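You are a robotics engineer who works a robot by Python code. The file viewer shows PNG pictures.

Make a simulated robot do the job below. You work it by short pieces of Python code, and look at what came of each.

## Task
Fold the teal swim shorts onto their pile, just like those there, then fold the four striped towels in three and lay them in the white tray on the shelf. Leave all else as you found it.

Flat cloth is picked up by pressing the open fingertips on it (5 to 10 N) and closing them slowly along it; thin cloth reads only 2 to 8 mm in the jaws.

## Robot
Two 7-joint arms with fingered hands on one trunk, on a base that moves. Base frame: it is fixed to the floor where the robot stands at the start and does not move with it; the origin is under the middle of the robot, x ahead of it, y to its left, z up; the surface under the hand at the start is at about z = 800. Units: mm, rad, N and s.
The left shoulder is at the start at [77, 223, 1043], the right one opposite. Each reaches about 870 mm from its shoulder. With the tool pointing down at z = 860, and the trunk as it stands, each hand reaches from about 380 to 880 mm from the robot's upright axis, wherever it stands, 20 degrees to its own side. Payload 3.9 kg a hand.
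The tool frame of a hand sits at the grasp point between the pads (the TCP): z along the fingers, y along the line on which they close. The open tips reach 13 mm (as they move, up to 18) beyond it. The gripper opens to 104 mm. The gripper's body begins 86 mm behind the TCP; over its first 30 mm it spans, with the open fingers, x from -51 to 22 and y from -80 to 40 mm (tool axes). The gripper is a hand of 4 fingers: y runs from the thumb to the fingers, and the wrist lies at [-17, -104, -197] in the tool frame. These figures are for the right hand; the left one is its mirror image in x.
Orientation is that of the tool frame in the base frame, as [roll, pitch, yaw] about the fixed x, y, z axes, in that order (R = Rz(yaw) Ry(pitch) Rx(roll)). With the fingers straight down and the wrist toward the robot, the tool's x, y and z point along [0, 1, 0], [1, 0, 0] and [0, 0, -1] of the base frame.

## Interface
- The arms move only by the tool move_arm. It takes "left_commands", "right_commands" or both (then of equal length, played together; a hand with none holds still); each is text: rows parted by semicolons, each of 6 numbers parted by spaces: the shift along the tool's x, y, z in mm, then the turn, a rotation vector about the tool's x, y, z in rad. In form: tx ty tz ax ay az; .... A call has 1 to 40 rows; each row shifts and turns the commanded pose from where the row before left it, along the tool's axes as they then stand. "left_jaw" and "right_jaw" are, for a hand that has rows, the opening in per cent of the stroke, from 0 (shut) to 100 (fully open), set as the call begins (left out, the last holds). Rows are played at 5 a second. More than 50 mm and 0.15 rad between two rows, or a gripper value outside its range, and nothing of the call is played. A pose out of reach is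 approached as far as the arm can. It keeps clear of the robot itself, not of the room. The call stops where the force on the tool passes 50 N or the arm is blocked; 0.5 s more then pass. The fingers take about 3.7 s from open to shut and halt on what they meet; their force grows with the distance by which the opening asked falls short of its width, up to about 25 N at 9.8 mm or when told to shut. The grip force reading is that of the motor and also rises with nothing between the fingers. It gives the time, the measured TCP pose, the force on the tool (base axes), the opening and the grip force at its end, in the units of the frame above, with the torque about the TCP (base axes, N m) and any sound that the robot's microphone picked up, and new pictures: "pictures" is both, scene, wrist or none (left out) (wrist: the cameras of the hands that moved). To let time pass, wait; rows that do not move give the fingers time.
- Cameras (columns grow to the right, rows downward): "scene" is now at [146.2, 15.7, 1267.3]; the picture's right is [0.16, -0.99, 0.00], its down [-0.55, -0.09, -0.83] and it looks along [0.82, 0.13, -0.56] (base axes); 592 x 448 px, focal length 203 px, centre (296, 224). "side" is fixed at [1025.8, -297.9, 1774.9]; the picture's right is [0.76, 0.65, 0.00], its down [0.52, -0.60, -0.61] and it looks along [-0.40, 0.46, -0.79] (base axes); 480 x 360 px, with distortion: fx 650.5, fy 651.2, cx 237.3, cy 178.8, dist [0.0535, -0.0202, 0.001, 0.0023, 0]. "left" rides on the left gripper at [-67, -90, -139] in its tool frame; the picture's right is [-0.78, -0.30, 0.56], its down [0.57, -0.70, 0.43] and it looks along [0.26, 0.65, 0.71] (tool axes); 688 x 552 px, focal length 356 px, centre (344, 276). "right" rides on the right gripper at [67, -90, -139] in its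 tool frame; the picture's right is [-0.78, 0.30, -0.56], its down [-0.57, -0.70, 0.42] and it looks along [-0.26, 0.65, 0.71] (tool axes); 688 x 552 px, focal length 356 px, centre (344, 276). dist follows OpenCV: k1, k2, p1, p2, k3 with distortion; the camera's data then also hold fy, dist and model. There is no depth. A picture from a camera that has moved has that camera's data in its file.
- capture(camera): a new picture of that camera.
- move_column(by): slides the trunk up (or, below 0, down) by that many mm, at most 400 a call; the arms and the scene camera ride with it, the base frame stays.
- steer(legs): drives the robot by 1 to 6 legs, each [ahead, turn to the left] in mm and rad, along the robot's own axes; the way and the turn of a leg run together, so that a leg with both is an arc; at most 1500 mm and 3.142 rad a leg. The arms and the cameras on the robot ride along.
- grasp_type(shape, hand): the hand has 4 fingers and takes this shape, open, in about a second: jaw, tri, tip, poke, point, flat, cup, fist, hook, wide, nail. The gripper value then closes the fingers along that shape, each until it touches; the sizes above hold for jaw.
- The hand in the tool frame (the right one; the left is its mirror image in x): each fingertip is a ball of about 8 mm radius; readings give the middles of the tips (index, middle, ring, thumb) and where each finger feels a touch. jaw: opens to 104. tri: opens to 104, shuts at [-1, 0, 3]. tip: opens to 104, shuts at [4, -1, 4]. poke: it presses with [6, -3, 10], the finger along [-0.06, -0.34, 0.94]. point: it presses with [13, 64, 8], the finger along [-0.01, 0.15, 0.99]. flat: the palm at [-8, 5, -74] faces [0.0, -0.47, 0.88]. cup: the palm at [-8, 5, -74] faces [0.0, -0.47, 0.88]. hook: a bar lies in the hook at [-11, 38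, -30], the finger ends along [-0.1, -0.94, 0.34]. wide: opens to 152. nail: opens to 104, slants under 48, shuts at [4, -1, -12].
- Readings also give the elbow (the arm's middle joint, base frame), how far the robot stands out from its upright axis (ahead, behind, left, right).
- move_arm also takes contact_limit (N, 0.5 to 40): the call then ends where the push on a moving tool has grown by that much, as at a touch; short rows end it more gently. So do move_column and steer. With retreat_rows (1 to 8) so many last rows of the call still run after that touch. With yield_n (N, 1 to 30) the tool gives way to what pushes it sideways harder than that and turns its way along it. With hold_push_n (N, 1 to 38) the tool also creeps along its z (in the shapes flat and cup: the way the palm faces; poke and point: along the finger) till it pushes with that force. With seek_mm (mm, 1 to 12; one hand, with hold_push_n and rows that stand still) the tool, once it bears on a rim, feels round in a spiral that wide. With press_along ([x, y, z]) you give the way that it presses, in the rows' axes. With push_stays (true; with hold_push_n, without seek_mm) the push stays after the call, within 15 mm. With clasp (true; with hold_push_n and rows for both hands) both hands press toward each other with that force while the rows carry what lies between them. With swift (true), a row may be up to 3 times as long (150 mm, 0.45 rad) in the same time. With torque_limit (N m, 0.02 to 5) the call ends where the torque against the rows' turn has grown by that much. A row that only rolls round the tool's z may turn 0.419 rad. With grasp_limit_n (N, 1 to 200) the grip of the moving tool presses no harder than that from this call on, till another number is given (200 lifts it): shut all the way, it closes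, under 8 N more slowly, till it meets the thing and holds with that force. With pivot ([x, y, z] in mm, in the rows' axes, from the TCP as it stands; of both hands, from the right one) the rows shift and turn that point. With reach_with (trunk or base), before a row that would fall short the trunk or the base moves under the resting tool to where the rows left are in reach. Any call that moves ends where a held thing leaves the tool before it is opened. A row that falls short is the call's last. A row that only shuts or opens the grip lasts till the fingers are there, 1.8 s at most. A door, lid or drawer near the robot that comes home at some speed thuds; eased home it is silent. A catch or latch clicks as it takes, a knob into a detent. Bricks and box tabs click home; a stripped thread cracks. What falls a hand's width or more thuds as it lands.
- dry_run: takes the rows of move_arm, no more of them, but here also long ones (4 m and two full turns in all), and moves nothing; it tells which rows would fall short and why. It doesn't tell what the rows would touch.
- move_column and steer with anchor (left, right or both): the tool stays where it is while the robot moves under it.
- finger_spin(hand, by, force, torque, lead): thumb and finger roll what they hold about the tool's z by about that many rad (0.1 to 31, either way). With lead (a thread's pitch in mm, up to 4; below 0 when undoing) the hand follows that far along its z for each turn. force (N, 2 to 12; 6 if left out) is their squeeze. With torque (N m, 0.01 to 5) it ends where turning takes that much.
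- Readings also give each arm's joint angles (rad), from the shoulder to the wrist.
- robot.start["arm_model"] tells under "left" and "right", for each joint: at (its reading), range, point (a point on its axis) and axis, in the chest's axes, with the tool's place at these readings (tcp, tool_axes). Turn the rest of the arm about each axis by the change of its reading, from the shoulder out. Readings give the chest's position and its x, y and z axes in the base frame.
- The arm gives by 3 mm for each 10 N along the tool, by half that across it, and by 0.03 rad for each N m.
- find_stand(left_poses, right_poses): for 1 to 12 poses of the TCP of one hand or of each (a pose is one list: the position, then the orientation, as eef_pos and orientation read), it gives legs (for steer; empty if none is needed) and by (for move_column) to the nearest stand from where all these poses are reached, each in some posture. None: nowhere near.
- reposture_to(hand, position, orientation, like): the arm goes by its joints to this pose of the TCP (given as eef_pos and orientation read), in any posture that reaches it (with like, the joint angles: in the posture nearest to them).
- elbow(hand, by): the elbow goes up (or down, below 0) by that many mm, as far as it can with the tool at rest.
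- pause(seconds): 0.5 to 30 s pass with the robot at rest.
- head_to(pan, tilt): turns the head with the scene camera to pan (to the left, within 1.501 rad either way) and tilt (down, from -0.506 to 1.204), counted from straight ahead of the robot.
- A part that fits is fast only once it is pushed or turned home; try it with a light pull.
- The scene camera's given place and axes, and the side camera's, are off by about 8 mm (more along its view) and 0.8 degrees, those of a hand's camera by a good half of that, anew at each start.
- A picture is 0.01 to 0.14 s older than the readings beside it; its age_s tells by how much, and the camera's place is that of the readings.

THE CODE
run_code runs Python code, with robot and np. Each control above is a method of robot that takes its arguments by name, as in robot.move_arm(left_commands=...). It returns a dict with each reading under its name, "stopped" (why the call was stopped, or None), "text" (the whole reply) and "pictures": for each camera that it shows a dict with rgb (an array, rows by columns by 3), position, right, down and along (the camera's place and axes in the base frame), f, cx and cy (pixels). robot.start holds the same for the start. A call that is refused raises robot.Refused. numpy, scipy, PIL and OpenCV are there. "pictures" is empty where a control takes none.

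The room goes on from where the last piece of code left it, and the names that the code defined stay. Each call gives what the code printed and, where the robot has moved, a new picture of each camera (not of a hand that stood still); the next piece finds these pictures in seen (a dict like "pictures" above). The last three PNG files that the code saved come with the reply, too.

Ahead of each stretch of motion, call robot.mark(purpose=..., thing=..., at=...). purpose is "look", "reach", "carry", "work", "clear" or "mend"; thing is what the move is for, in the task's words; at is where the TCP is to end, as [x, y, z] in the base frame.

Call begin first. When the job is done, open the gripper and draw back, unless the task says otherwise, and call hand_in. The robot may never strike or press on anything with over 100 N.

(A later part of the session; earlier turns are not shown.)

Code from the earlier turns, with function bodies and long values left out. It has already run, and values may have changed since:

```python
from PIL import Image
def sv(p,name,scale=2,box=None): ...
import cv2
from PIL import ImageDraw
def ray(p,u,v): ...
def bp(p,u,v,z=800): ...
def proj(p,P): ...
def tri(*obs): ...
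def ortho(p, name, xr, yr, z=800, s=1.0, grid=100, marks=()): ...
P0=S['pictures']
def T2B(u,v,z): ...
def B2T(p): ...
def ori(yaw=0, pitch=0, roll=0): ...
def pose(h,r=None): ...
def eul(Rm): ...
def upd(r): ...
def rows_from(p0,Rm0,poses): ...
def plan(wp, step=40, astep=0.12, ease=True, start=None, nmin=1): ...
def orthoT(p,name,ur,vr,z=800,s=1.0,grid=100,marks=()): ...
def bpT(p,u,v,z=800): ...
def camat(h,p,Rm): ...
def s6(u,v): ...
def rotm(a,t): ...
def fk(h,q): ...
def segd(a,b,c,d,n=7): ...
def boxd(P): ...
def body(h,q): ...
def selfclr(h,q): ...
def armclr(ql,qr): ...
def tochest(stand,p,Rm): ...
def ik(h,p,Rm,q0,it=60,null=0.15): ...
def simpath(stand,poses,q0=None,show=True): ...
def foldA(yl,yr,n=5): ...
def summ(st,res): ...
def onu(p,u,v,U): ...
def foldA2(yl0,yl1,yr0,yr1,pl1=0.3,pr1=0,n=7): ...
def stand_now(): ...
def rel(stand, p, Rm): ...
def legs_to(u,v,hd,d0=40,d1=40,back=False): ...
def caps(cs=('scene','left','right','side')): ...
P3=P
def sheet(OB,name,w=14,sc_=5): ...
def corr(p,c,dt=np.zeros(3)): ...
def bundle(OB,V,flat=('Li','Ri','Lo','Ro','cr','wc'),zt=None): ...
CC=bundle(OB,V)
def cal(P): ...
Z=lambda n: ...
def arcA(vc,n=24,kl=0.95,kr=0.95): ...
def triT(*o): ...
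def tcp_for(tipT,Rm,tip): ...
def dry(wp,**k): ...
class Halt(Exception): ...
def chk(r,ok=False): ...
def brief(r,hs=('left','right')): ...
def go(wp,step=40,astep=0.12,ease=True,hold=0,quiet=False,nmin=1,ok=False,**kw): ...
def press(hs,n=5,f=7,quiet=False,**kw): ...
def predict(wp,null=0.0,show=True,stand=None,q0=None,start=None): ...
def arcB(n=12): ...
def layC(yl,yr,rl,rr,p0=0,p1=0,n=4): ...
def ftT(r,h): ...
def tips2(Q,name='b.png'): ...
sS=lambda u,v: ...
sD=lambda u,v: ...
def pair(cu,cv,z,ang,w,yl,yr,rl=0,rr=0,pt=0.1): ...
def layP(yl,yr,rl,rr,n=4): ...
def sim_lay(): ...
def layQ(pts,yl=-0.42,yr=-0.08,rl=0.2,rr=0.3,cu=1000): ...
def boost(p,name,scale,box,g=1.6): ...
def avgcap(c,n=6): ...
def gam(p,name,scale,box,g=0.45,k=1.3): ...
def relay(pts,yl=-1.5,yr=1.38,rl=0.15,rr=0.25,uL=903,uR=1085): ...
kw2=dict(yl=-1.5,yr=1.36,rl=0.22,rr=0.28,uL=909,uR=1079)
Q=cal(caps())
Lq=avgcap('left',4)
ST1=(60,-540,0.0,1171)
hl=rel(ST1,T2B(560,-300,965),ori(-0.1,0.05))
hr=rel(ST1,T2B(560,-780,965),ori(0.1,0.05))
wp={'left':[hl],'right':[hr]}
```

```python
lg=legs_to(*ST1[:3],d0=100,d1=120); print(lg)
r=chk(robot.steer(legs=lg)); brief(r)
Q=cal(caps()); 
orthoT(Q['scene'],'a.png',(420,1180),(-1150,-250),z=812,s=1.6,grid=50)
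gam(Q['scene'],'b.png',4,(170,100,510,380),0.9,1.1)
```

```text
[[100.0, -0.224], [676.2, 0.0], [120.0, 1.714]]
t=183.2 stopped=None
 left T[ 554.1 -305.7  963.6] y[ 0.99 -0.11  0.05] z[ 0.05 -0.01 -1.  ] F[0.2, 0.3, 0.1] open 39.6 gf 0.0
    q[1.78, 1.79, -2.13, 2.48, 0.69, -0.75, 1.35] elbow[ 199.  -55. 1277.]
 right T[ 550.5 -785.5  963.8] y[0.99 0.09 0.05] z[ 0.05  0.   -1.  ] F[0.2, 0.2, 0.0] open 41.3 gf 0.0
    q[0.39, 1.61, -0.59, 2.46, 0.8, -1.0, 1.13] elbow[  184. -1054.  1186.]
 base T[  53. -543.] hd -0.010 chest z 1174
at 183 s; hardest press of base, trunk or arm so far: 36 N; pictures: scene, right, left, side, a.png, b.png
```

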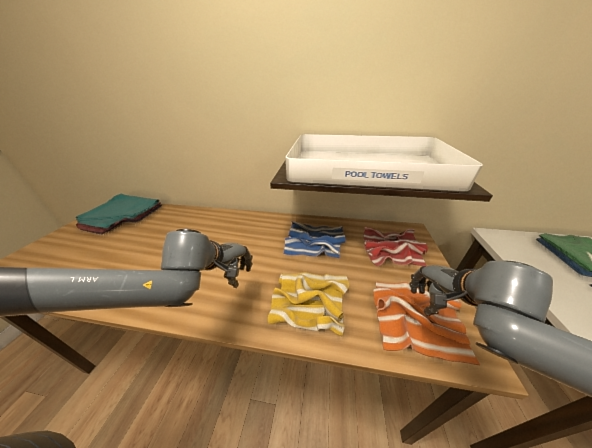

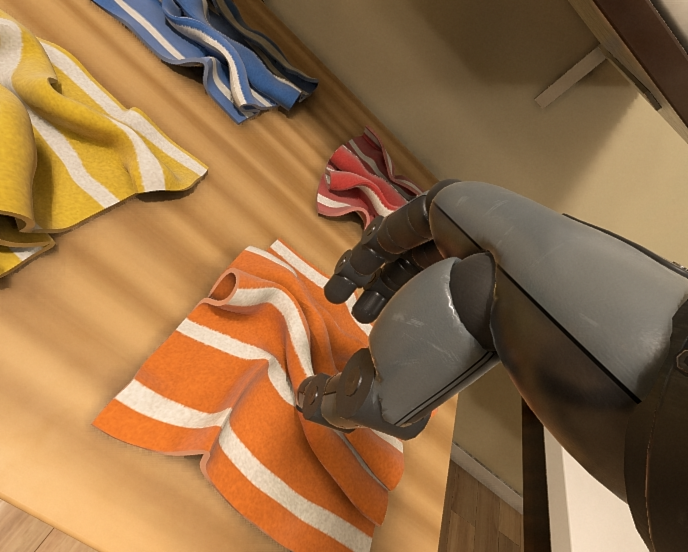

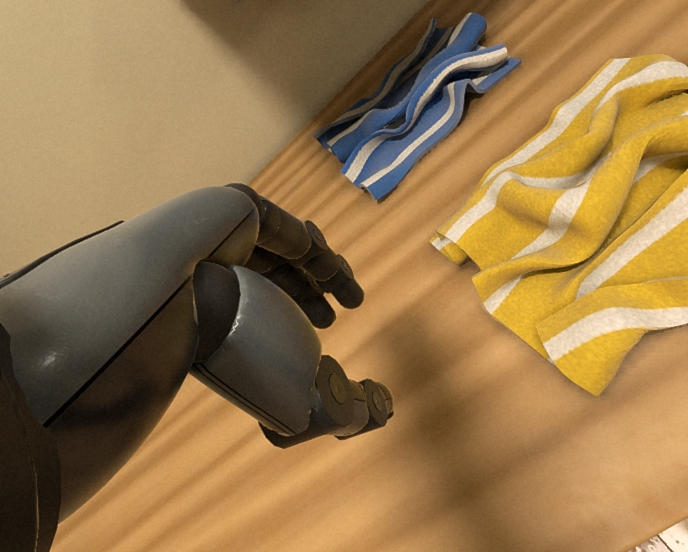

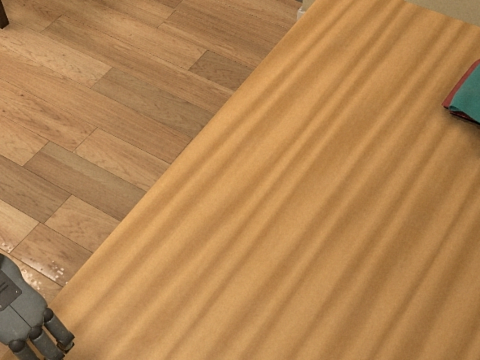

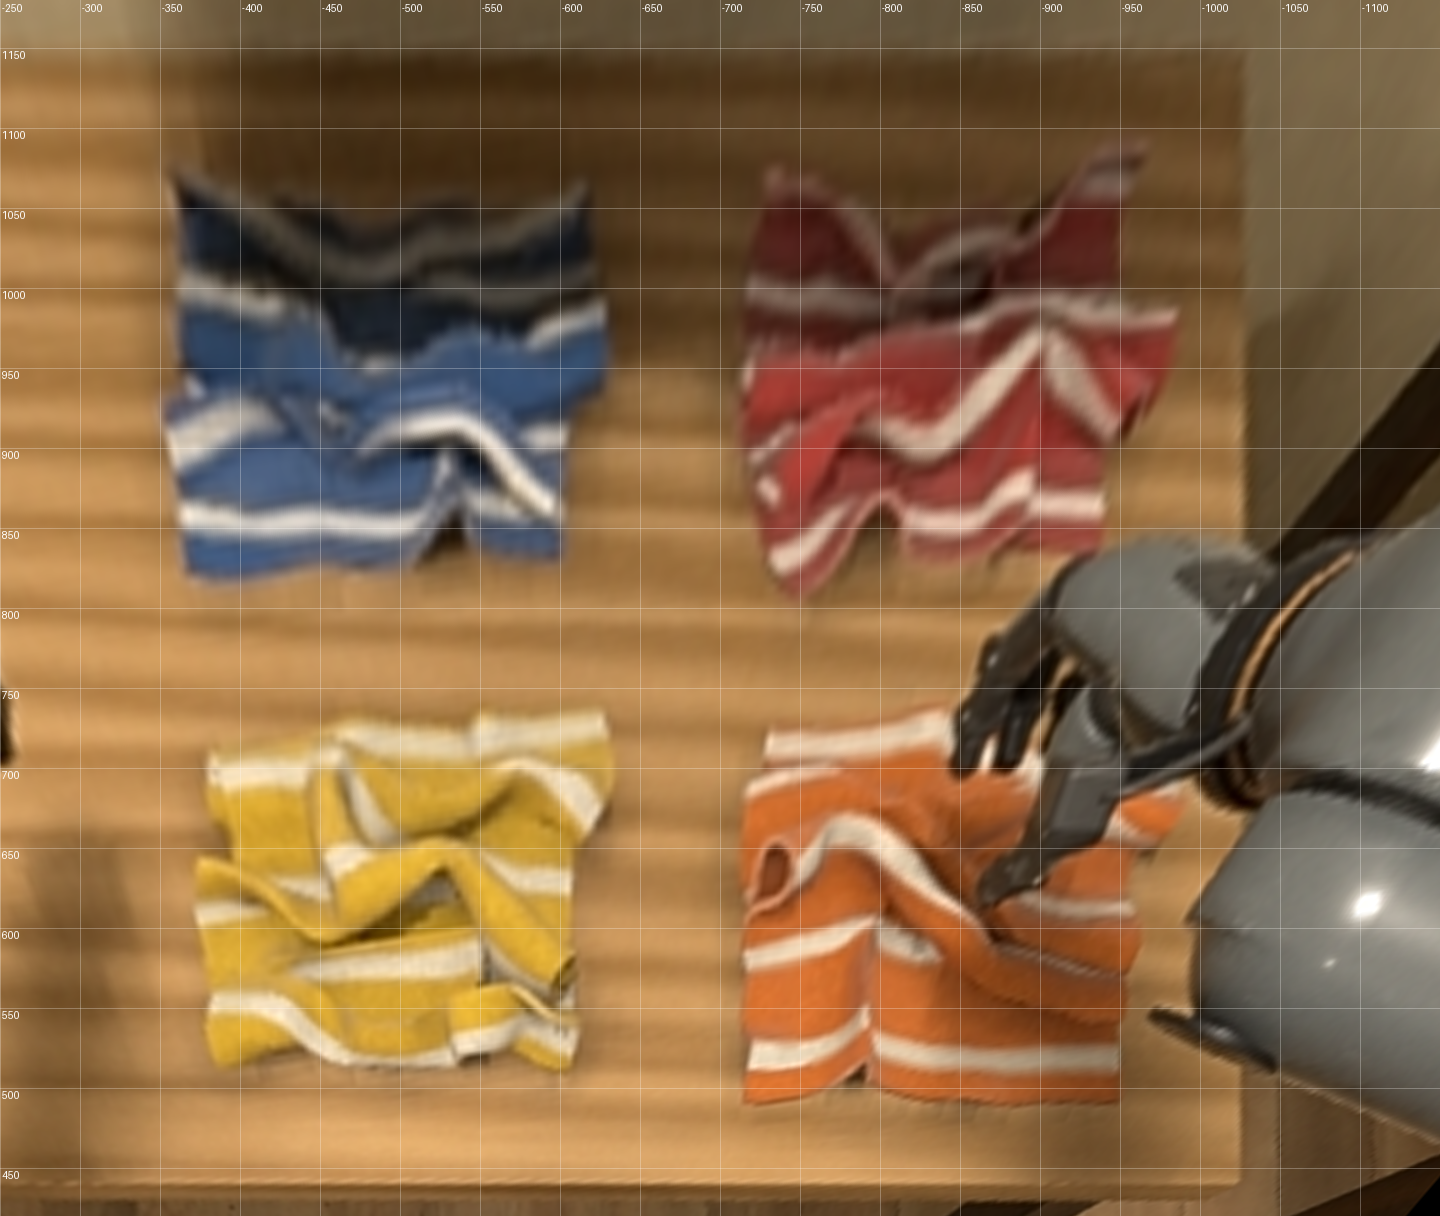

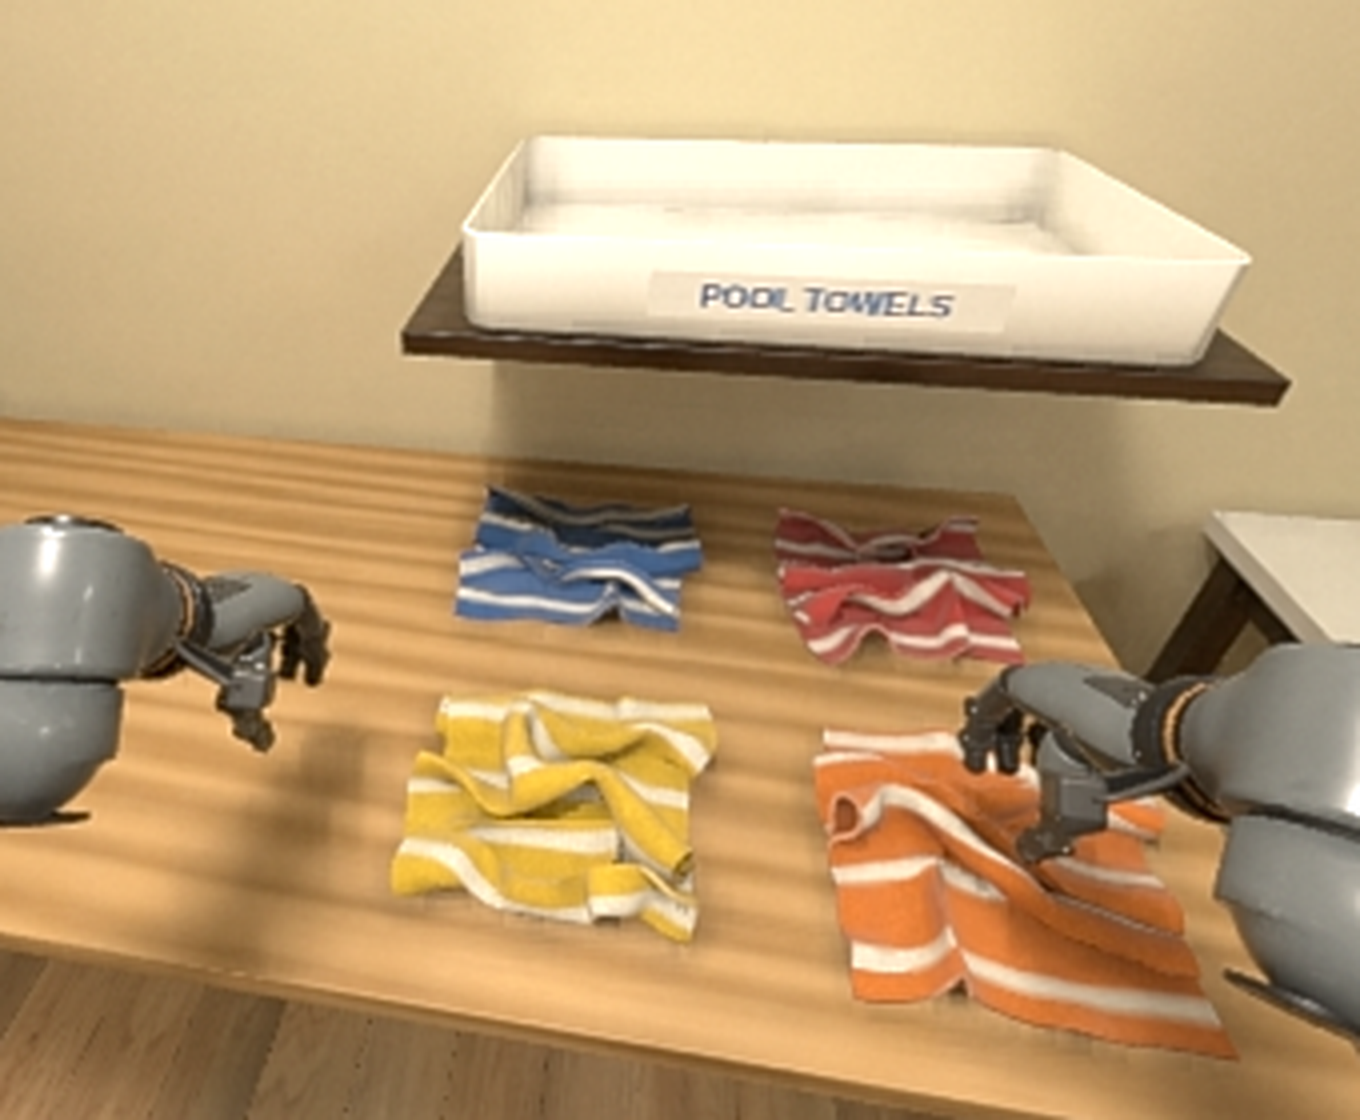

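```python
Q4=Q; s4=Q['scene']; f4=lambda u,v:(s4,170+u/4-.37,100+v/4-.37)
s0c=corr(P0['scene'],CC['scene']); f0=lambda u,v:(s0c,360+u/6-.42,80+v/6-.42)
s3c=corr(P3['scene'],CC['scene'])
print('shelf FL top');triT(f4(402,333),f0(302,347),(s3c,451,157))
print('shelf FL bot');triT(f4(403,351),f0(295,385),(s3c,449,165))
print('shelf FR',bpT(*f4(1290,380),1150).round())
print('tray FL rim');triT(f4(466,230),f0(462,156),(s3c,482,114))
print('tray BL rim');triT(f4(527,137),f0(198,109),(s3c,394,101))
print('tray BR rim');triT(f4(1058,150),f0(1005,99),(s3c,522,98))
for z in (1220,1226,1232):print(z,[bpT(*f4(*p),z).round().tolist() for p in [(463,230),(1250,260),(527,137),(1060,150)]])
print([bpT(*f4(*p),1150).round().tolist() for p in [(475,325),(1195,362),(522,205),(1038,222)]])
gam(Q['left'],'a.png',4,(400,30,688,420),0.9,1.1)
gam(Q['right'],'b.png',4,(0,0,330,300),0.9,1.1)
orthoT(Q['left'],'c.png',(480,780),(-660,-340),z=812,s=3,grid=20)
```

```text
shelf FL top
[ 805. -341. 1137.] [array([-0.1,  0.1]), array([0.3, 0. ]), array([-0.3, -0.2])]
shelf FL bot
[ 803. -341. 1120.] [array([-0. ,  0.5]), array([ 0.3, -0.3]), array([-0.4, -0.4])]
shelf FR [ 781. -977. 1150.]
tray FL rim
[ 823. -396. 1218.] [array([0.3, 0.1]), array([-1.1,  0.3]), array([ 1.4, -0.5])]
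tray BL rim
[1157. -396. 1223.] [array([0.1, 0.2]), array([-0.2, -0.1]), array([ 0.1, -0.2])]
tray BR rim
[1171. -951. 1220.] [array([ 1. , -0.3]), array([-3.6,  0.5]), array([ 2.6, -0.2])]
1220 [[817.0, -394.0, 1220.0], [816.0, -939.0, 1220.0], [1175.0, -393.0, 1220.0], [1167.0, -947.0, 1220.0]]
1226 [[797.0, -398.0, 1226.0], [796.0, -926.0, 1226.0], [1143.0, -398.0, 1226.0], [1135.0, -934.0, 1226.0]]
1232 [[776.0, -403.0, 1232.0], [776.0, -913.0, 1232.0], [1112.0, -402.0, 1232.0], [1104.0, -920.0, 1232.0]]
[[799.0, -404.0, 1150.0], [803.0, -929.0, 1150.0], [1156.0, -390.0, 1150.0], [1157.0, -946.0, 1150.0]]
at 183 s; hardest press of base, trunk or arm so far: 36 N; pictures: a.png, b.png, c.png
```

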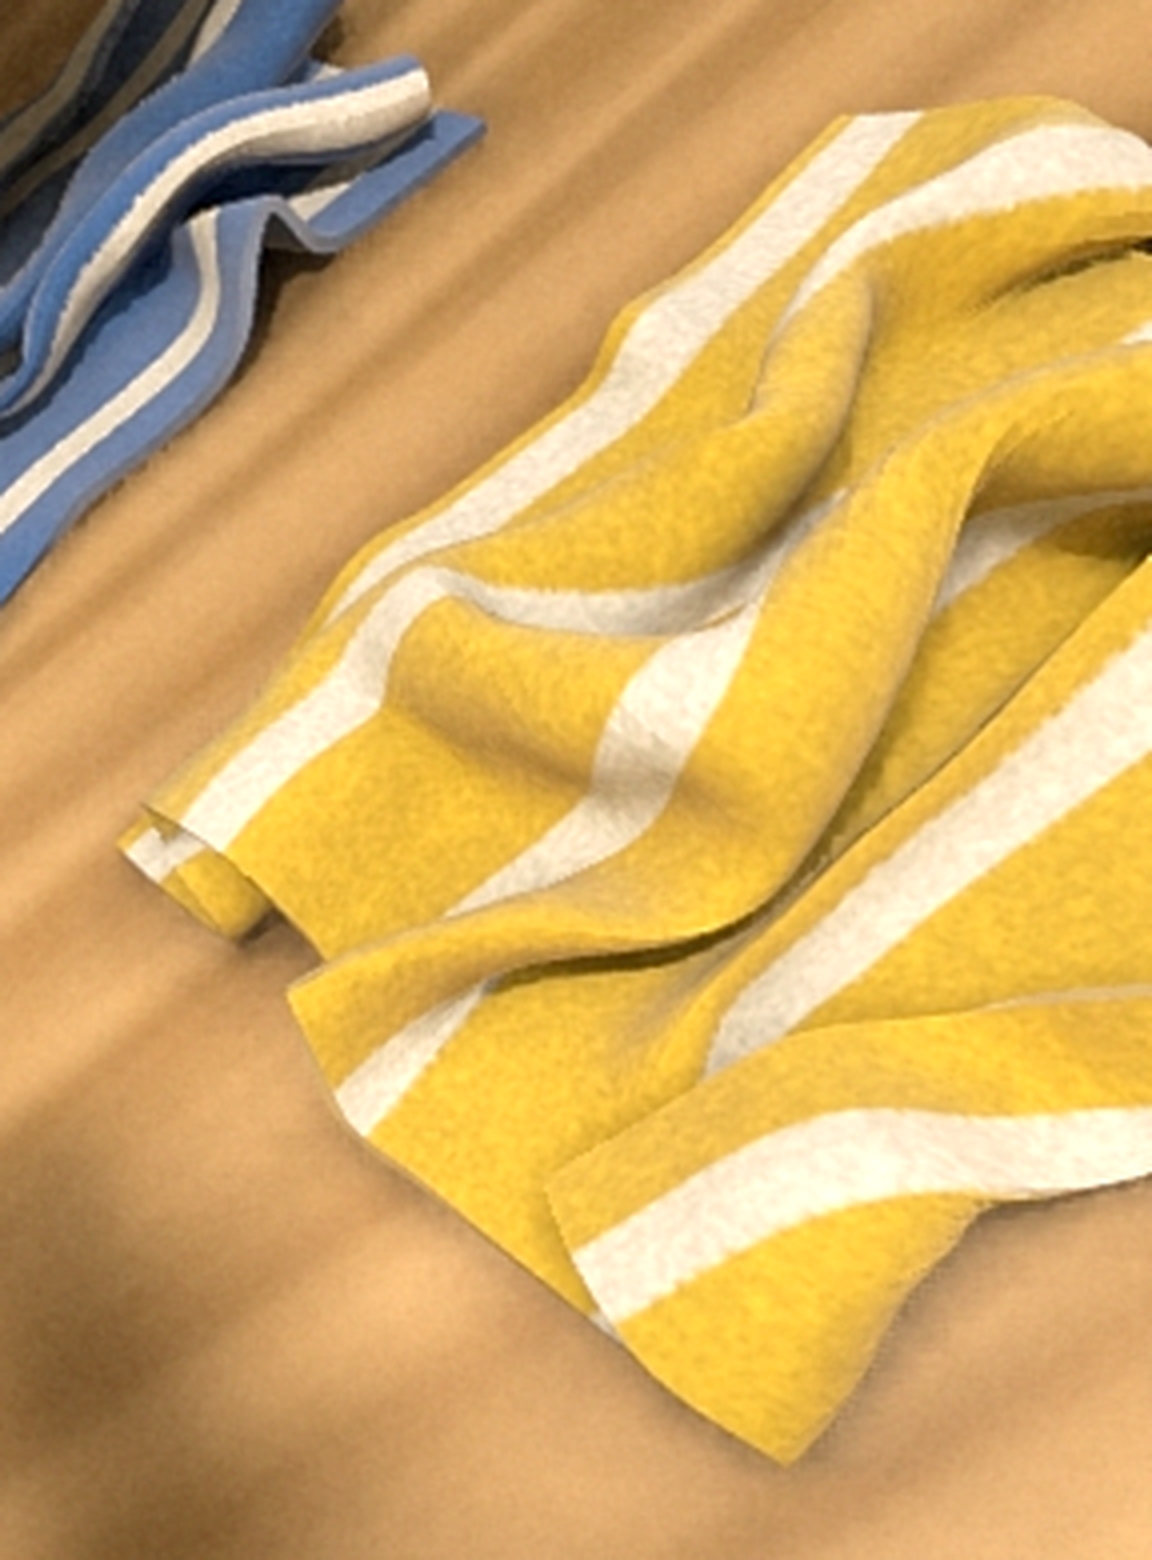

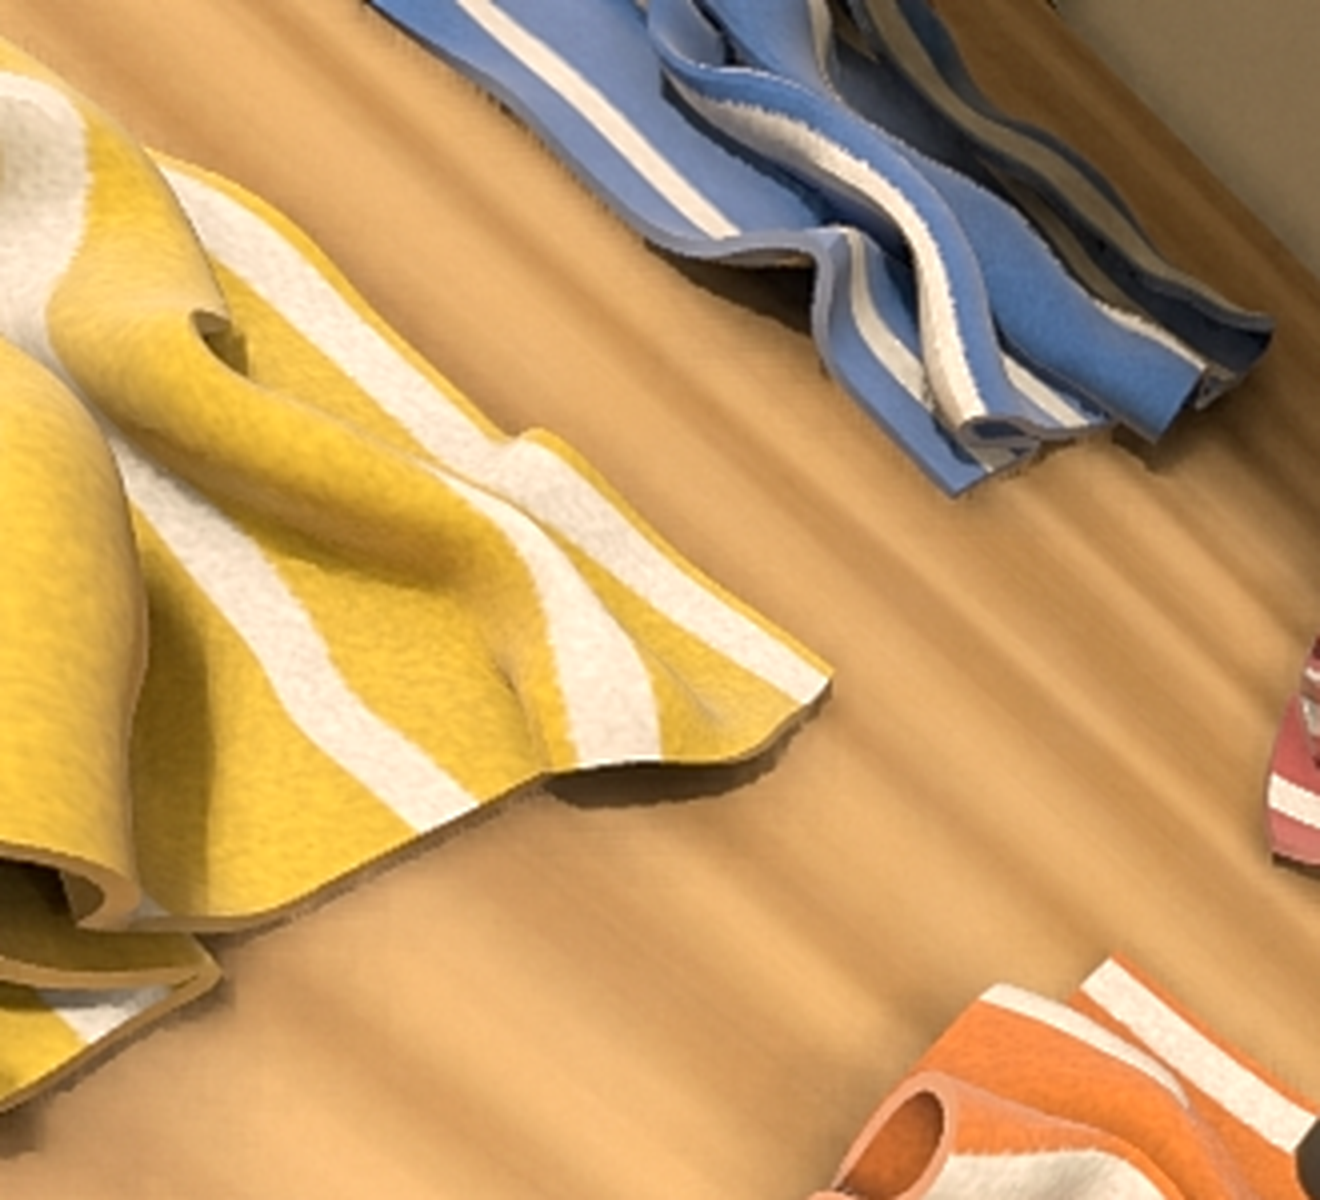

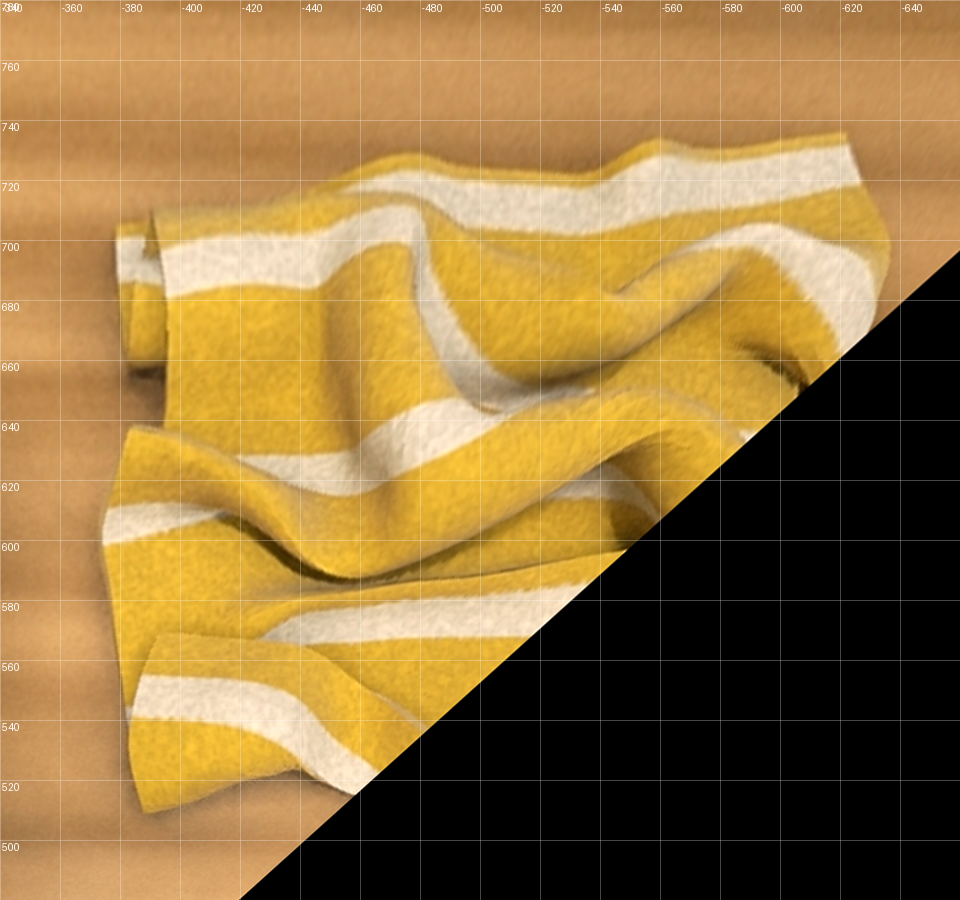

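```python
SH=(np.array([800,-1005,1117]),np.array([1200,-338,1140]))
wp={'left':[(T2B(545,-395,905),ori(-0.1,0))],'right':[(T2B(545,-600,905),ori(0.1,0))]}
predict(wp)
robot.mark(purpose='reach',thing='yellow striped towel, near corners',at=T2B(560,-590,825).round().tolist())
if dry(wp):
    r=go(wp)
    Q=cal(caps(('scene','left','right')))
    def two(Q,ur,vr,z,name='a.png',s=3,grid=20,cs=('left','right')):
        ims=[orthoT(Q[c],None,ur,vr,z=z,s=s,grid=grid) for c in cs]
        I=Image.new('RGB',(sum(i.width for i in ims),ims[0].height))
        for k,i in enumerate(ims): I.paste(i,(k*i.width,0))
        I.save(name)
    two(Q,(480,780),(-650,-350),815,s=2.6)
```

```text
{'err': 0.0, 'elbz': 1045.92, 'self': 159.93, 'arms': 53.64, 'lim': 0.43, 'q4': 2.47, 'shelf': 233.18, 'wall': 586.83} {'left': ([1.66, 1.4, -2.1, 2.42, 0.52, -0.89, 1.74], [302.0, -94.0, 1268.0]), 'right': ([0.74, 0.87, -1.07, 2.28, 0.43, -1.5, 1.31], [317.0, -949.0, 1046.0])}
6 rows: every row is in reach
t=184.9 stopped=None
 left T[ 544.8 -394.8  904.9] y[ 0.99 -0.1  -0.  ] z[-0. -0. -1.] F[0.2, 0.3, 0.4] open 39.6 gf 0.0
    q[1.66, 1.41, -2.1, 2.42, 0.52, -0.89, 1.73] elbow[ 300.  -93. 1267.]
 right T[ 543.9 -599.5  905.2] y[1.  0.1 0. ] z[ 0.  0. -1.] F[0.5, 0.1, -0.1] open 41.3 gf 0.1
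    q[0.73, 0.87, -1.07, 2.29, 0.42, -1.51, 1.31] elbow[ 318. -949. 1044.]
 base T[  53. -543.] hd -0.008 chest z 1174
at 185 s; hardest press of base, trunk or arm so far: 36 N; pictures: scene, right, left, side, a.png
```

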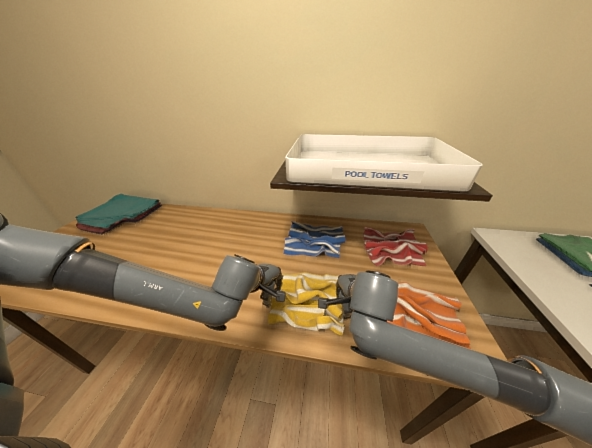

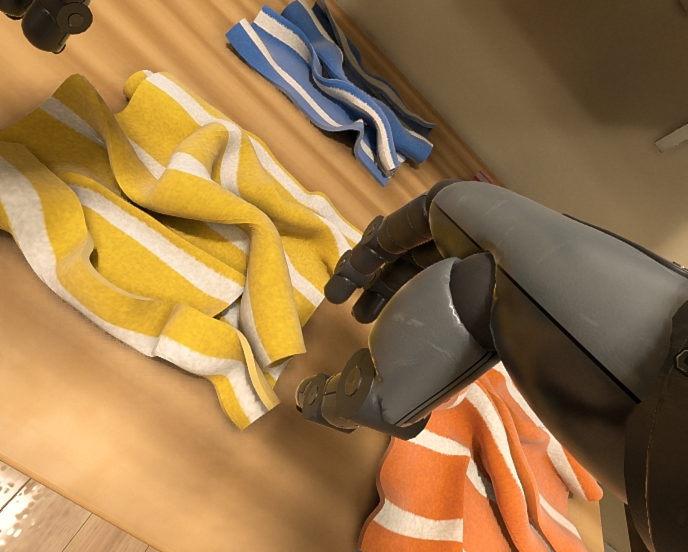

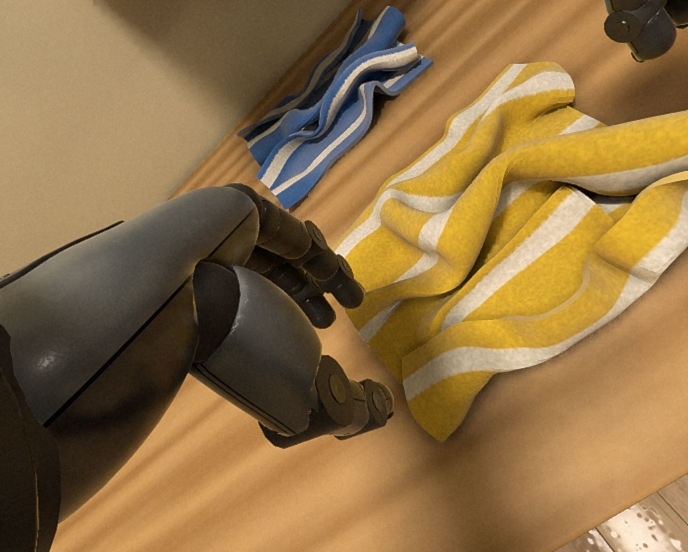

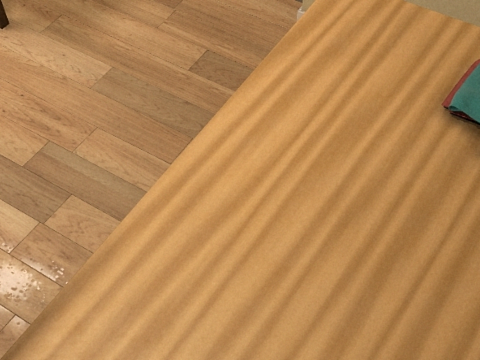

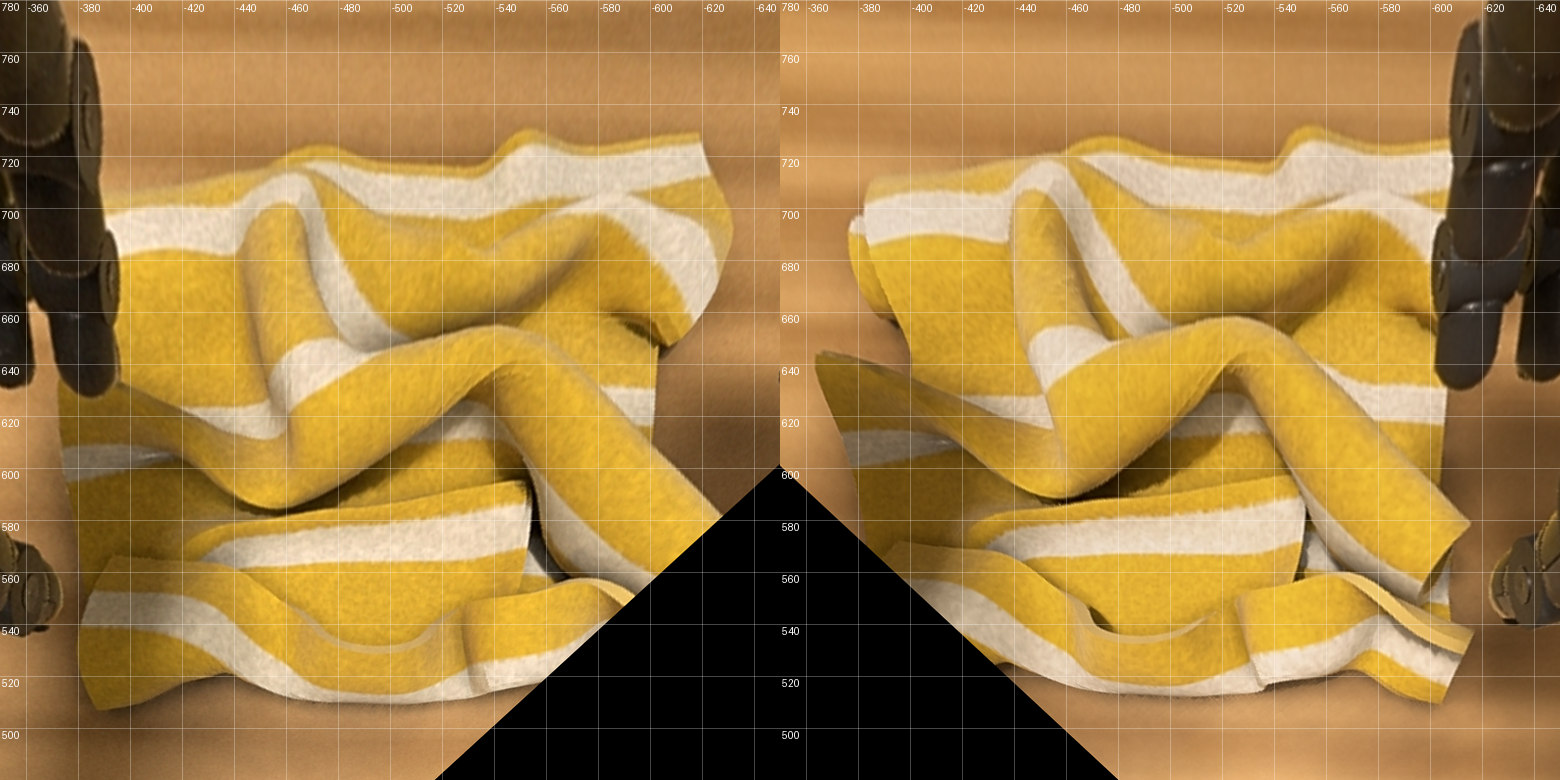

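```python
def sweep(ps,ur,vr,zs,s=2,win=9):
    best=None;cost=[]
    for z in zs:
        ims=[np.asarray(orthoT(p,None,ur,vr,z=z,s=s,grid=0),np.float32) for p in ps]
        valid=[(i.sum(-1)>90).astype(np.float32) for i in ims]
        g=[np.log(i[...,1]+i[...,2]+20) for i in ims]
        g=[cv2.GaussianBlur(x,(0,0),0.8)-cv2.GaussianBlur(x,(0,0),5) for x in g]
        num=0;den=0
        B=lambda x:cv2.GaussianBlur(x,(0,0),win*s/3)
        for a in range(len(ps)):
            for b in range(a+1,len(ps)):
                w=(B(valid[a]*valid[b])>0.95)
                num=num+w*B(g[a]*g[b])/np.sqrt(B(g[a]**2)*B(g[b]**2)+1e-9); den=den+w
        cost.append(num/np.maximum(den,1))
    c=np.array(cost); return np.array(zs)[c.argmax(0)],c.max(0)
def showH(H,C,ur,vr,s,name,zr=(800,860),grid=20):
    im=cv2.applyColorMap(np.clip((H-zr[0])/(zr[1]-zr[0])*255,0,255).astype(np.uint8),cv2.COLORMAP_TURBO)[...,::-1].copy(); im[C<0.35]=0
    I=Image.fromarray(im).resize((int(im.shape[1]*3/s),int(im.shape[0]*3/s)),Image.NEAREST); d=ImageDraw.Draw(I)
    for u in range(int(np.ceil(ur[0]/grid))*grid,ur[1],grid):
        for v in range(int(np.ceil(vr[0]/grid))*grid+grid,vr[1],grid):
            i,j=int((ur[1]-u)*s),int((vr[1]-v)*s)
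            if i<H.shape[0] and C[i,j]>0.35: d.text(((vr[1]-v)*3-5,(ur[1]-u)*3-5),'%d'%(H[i,j]-800),fill='white')
        d.text((0,(ur[1]-u)*3-5),str(u),fill='yellow')
    for v in range(int(np.ceil(vr[0]/grid))*grid,vr[1],grid): d.text(((vr[1]-v)*3-10,0),str(v),fill='yellow')
    I.save(name)
ur,vr=(480,760),(-650,-350)
H,C=sweep([Q['left'],Q['right'],Q4['left']],ur,vr,np.arange(798,865,1.5)); showH(H,C,ur,vr,2,'a.png')
triT((Q['left'],402,360),(Q4['left'],537,325))
gam(Q['right'],'b.png',6,(130,260,330,450),0.9,1.1); gam(Q['left'],'c.png',6,(380,270,580,460),0.8,1.3)
```

```text
[ 565. -393.  816.] [array([-0.7, -1.5]), array([0.8, 1.4])]
at 185 s; hardest press of base, trunk or arm so far: 36 N; pictures: a.png, b.png, c.png
```

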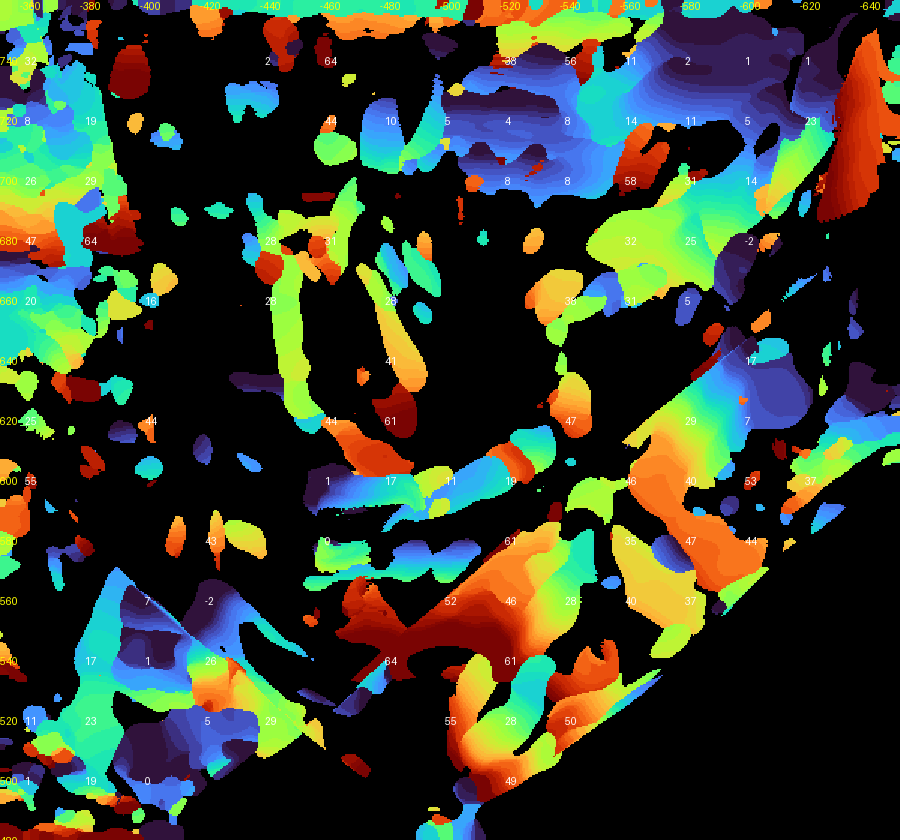

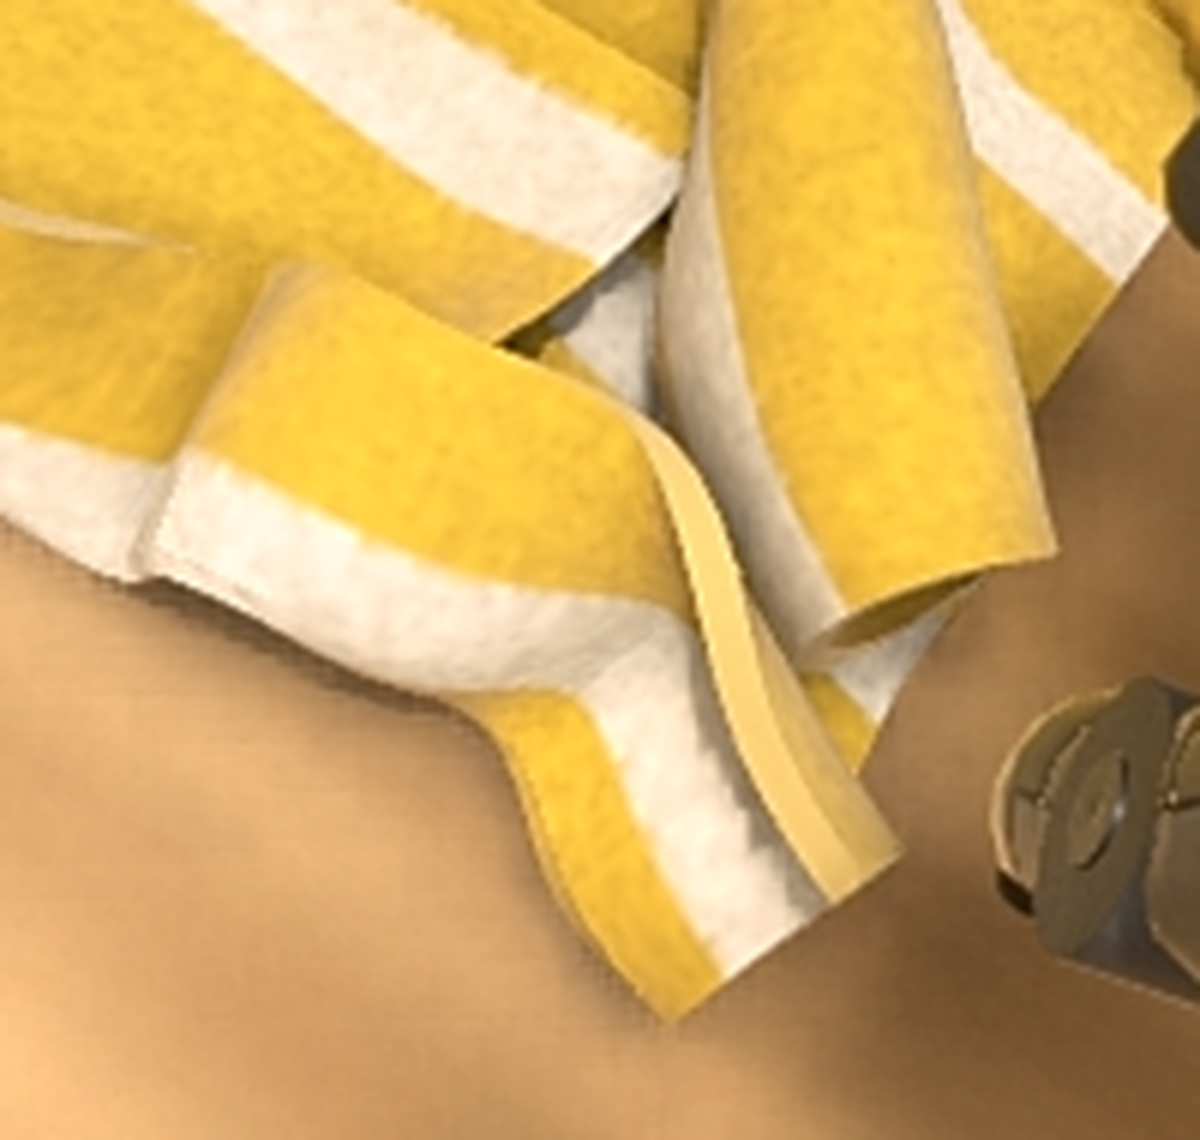

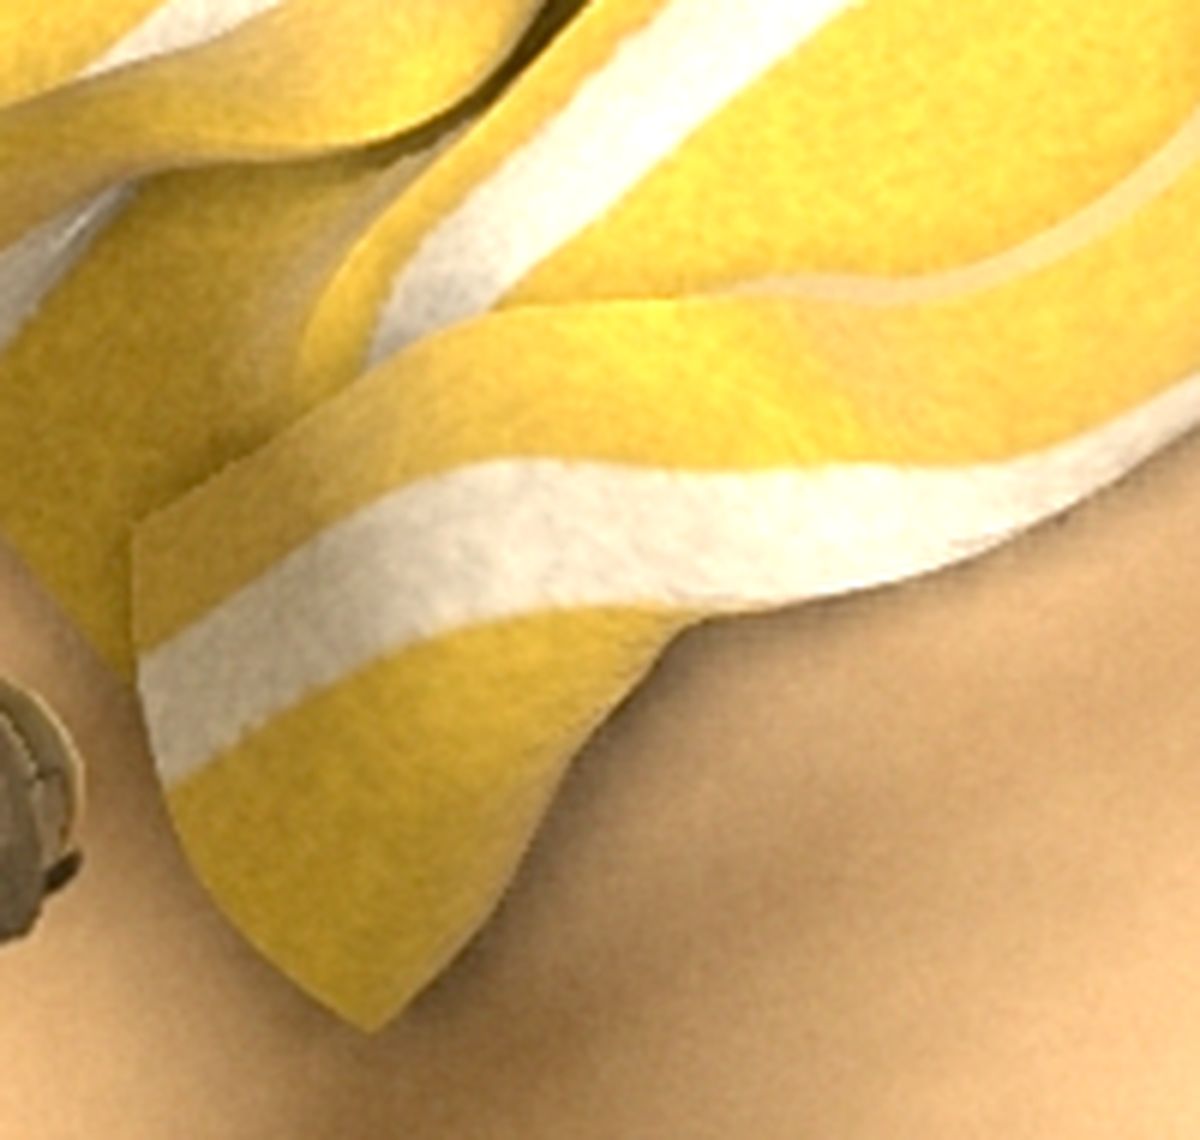

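```python
oY=ori(0,-0.3)
wp={'left':[(T2B(558,-411,860),oY),(T2B(558,-411,826),oY)]}
predict(wp)
r=go(wp,step=20,left_jaw=30,quiet=True)
r=go({'left':[(T2B(536,-411,826.5),oY)]},step=6)
Q=cal(caps(('scene','left','right'))); gam(Q['left'],'a.png',5,(280,220,520,460),0.8,1.3); gam(Q['right'],'b.png',4,(0,0,330,440),0.9,1.1)
```

```text
{'err': 0.0, 'elbz': 1249.91, 'self': 161.94, 'arms': 44.42, 'lim': 0.48, 'q4': 2.38, 'shelf': 230.08, 'wall': 570.47} {'left': ([1.63, 1.09, -2.09, 2.12, 0.97, -0.83, 1.64], [368.0, -150.0, 1250.0])}
t=187.9 stopped=None
 left T[ 536.  -410.9  826.5] y[ 0.95 -0.   -0.3 ] z[-0.3  -0.   -0.95] F[0.9, 0.2, -0.1] open 31.6 gf 0.0
    q[1.62, 1.14, -2.09, 2.2, 0.91, -0.86, 1.68] elbow[ 361. -141. 1249.]
 base T[  53. -543.] hd -0.010 chest z 1174
at 188 s; hardest press of base, trunk or arm so far: 36 N; pictures: scene, left, side, a.png, b.png
```

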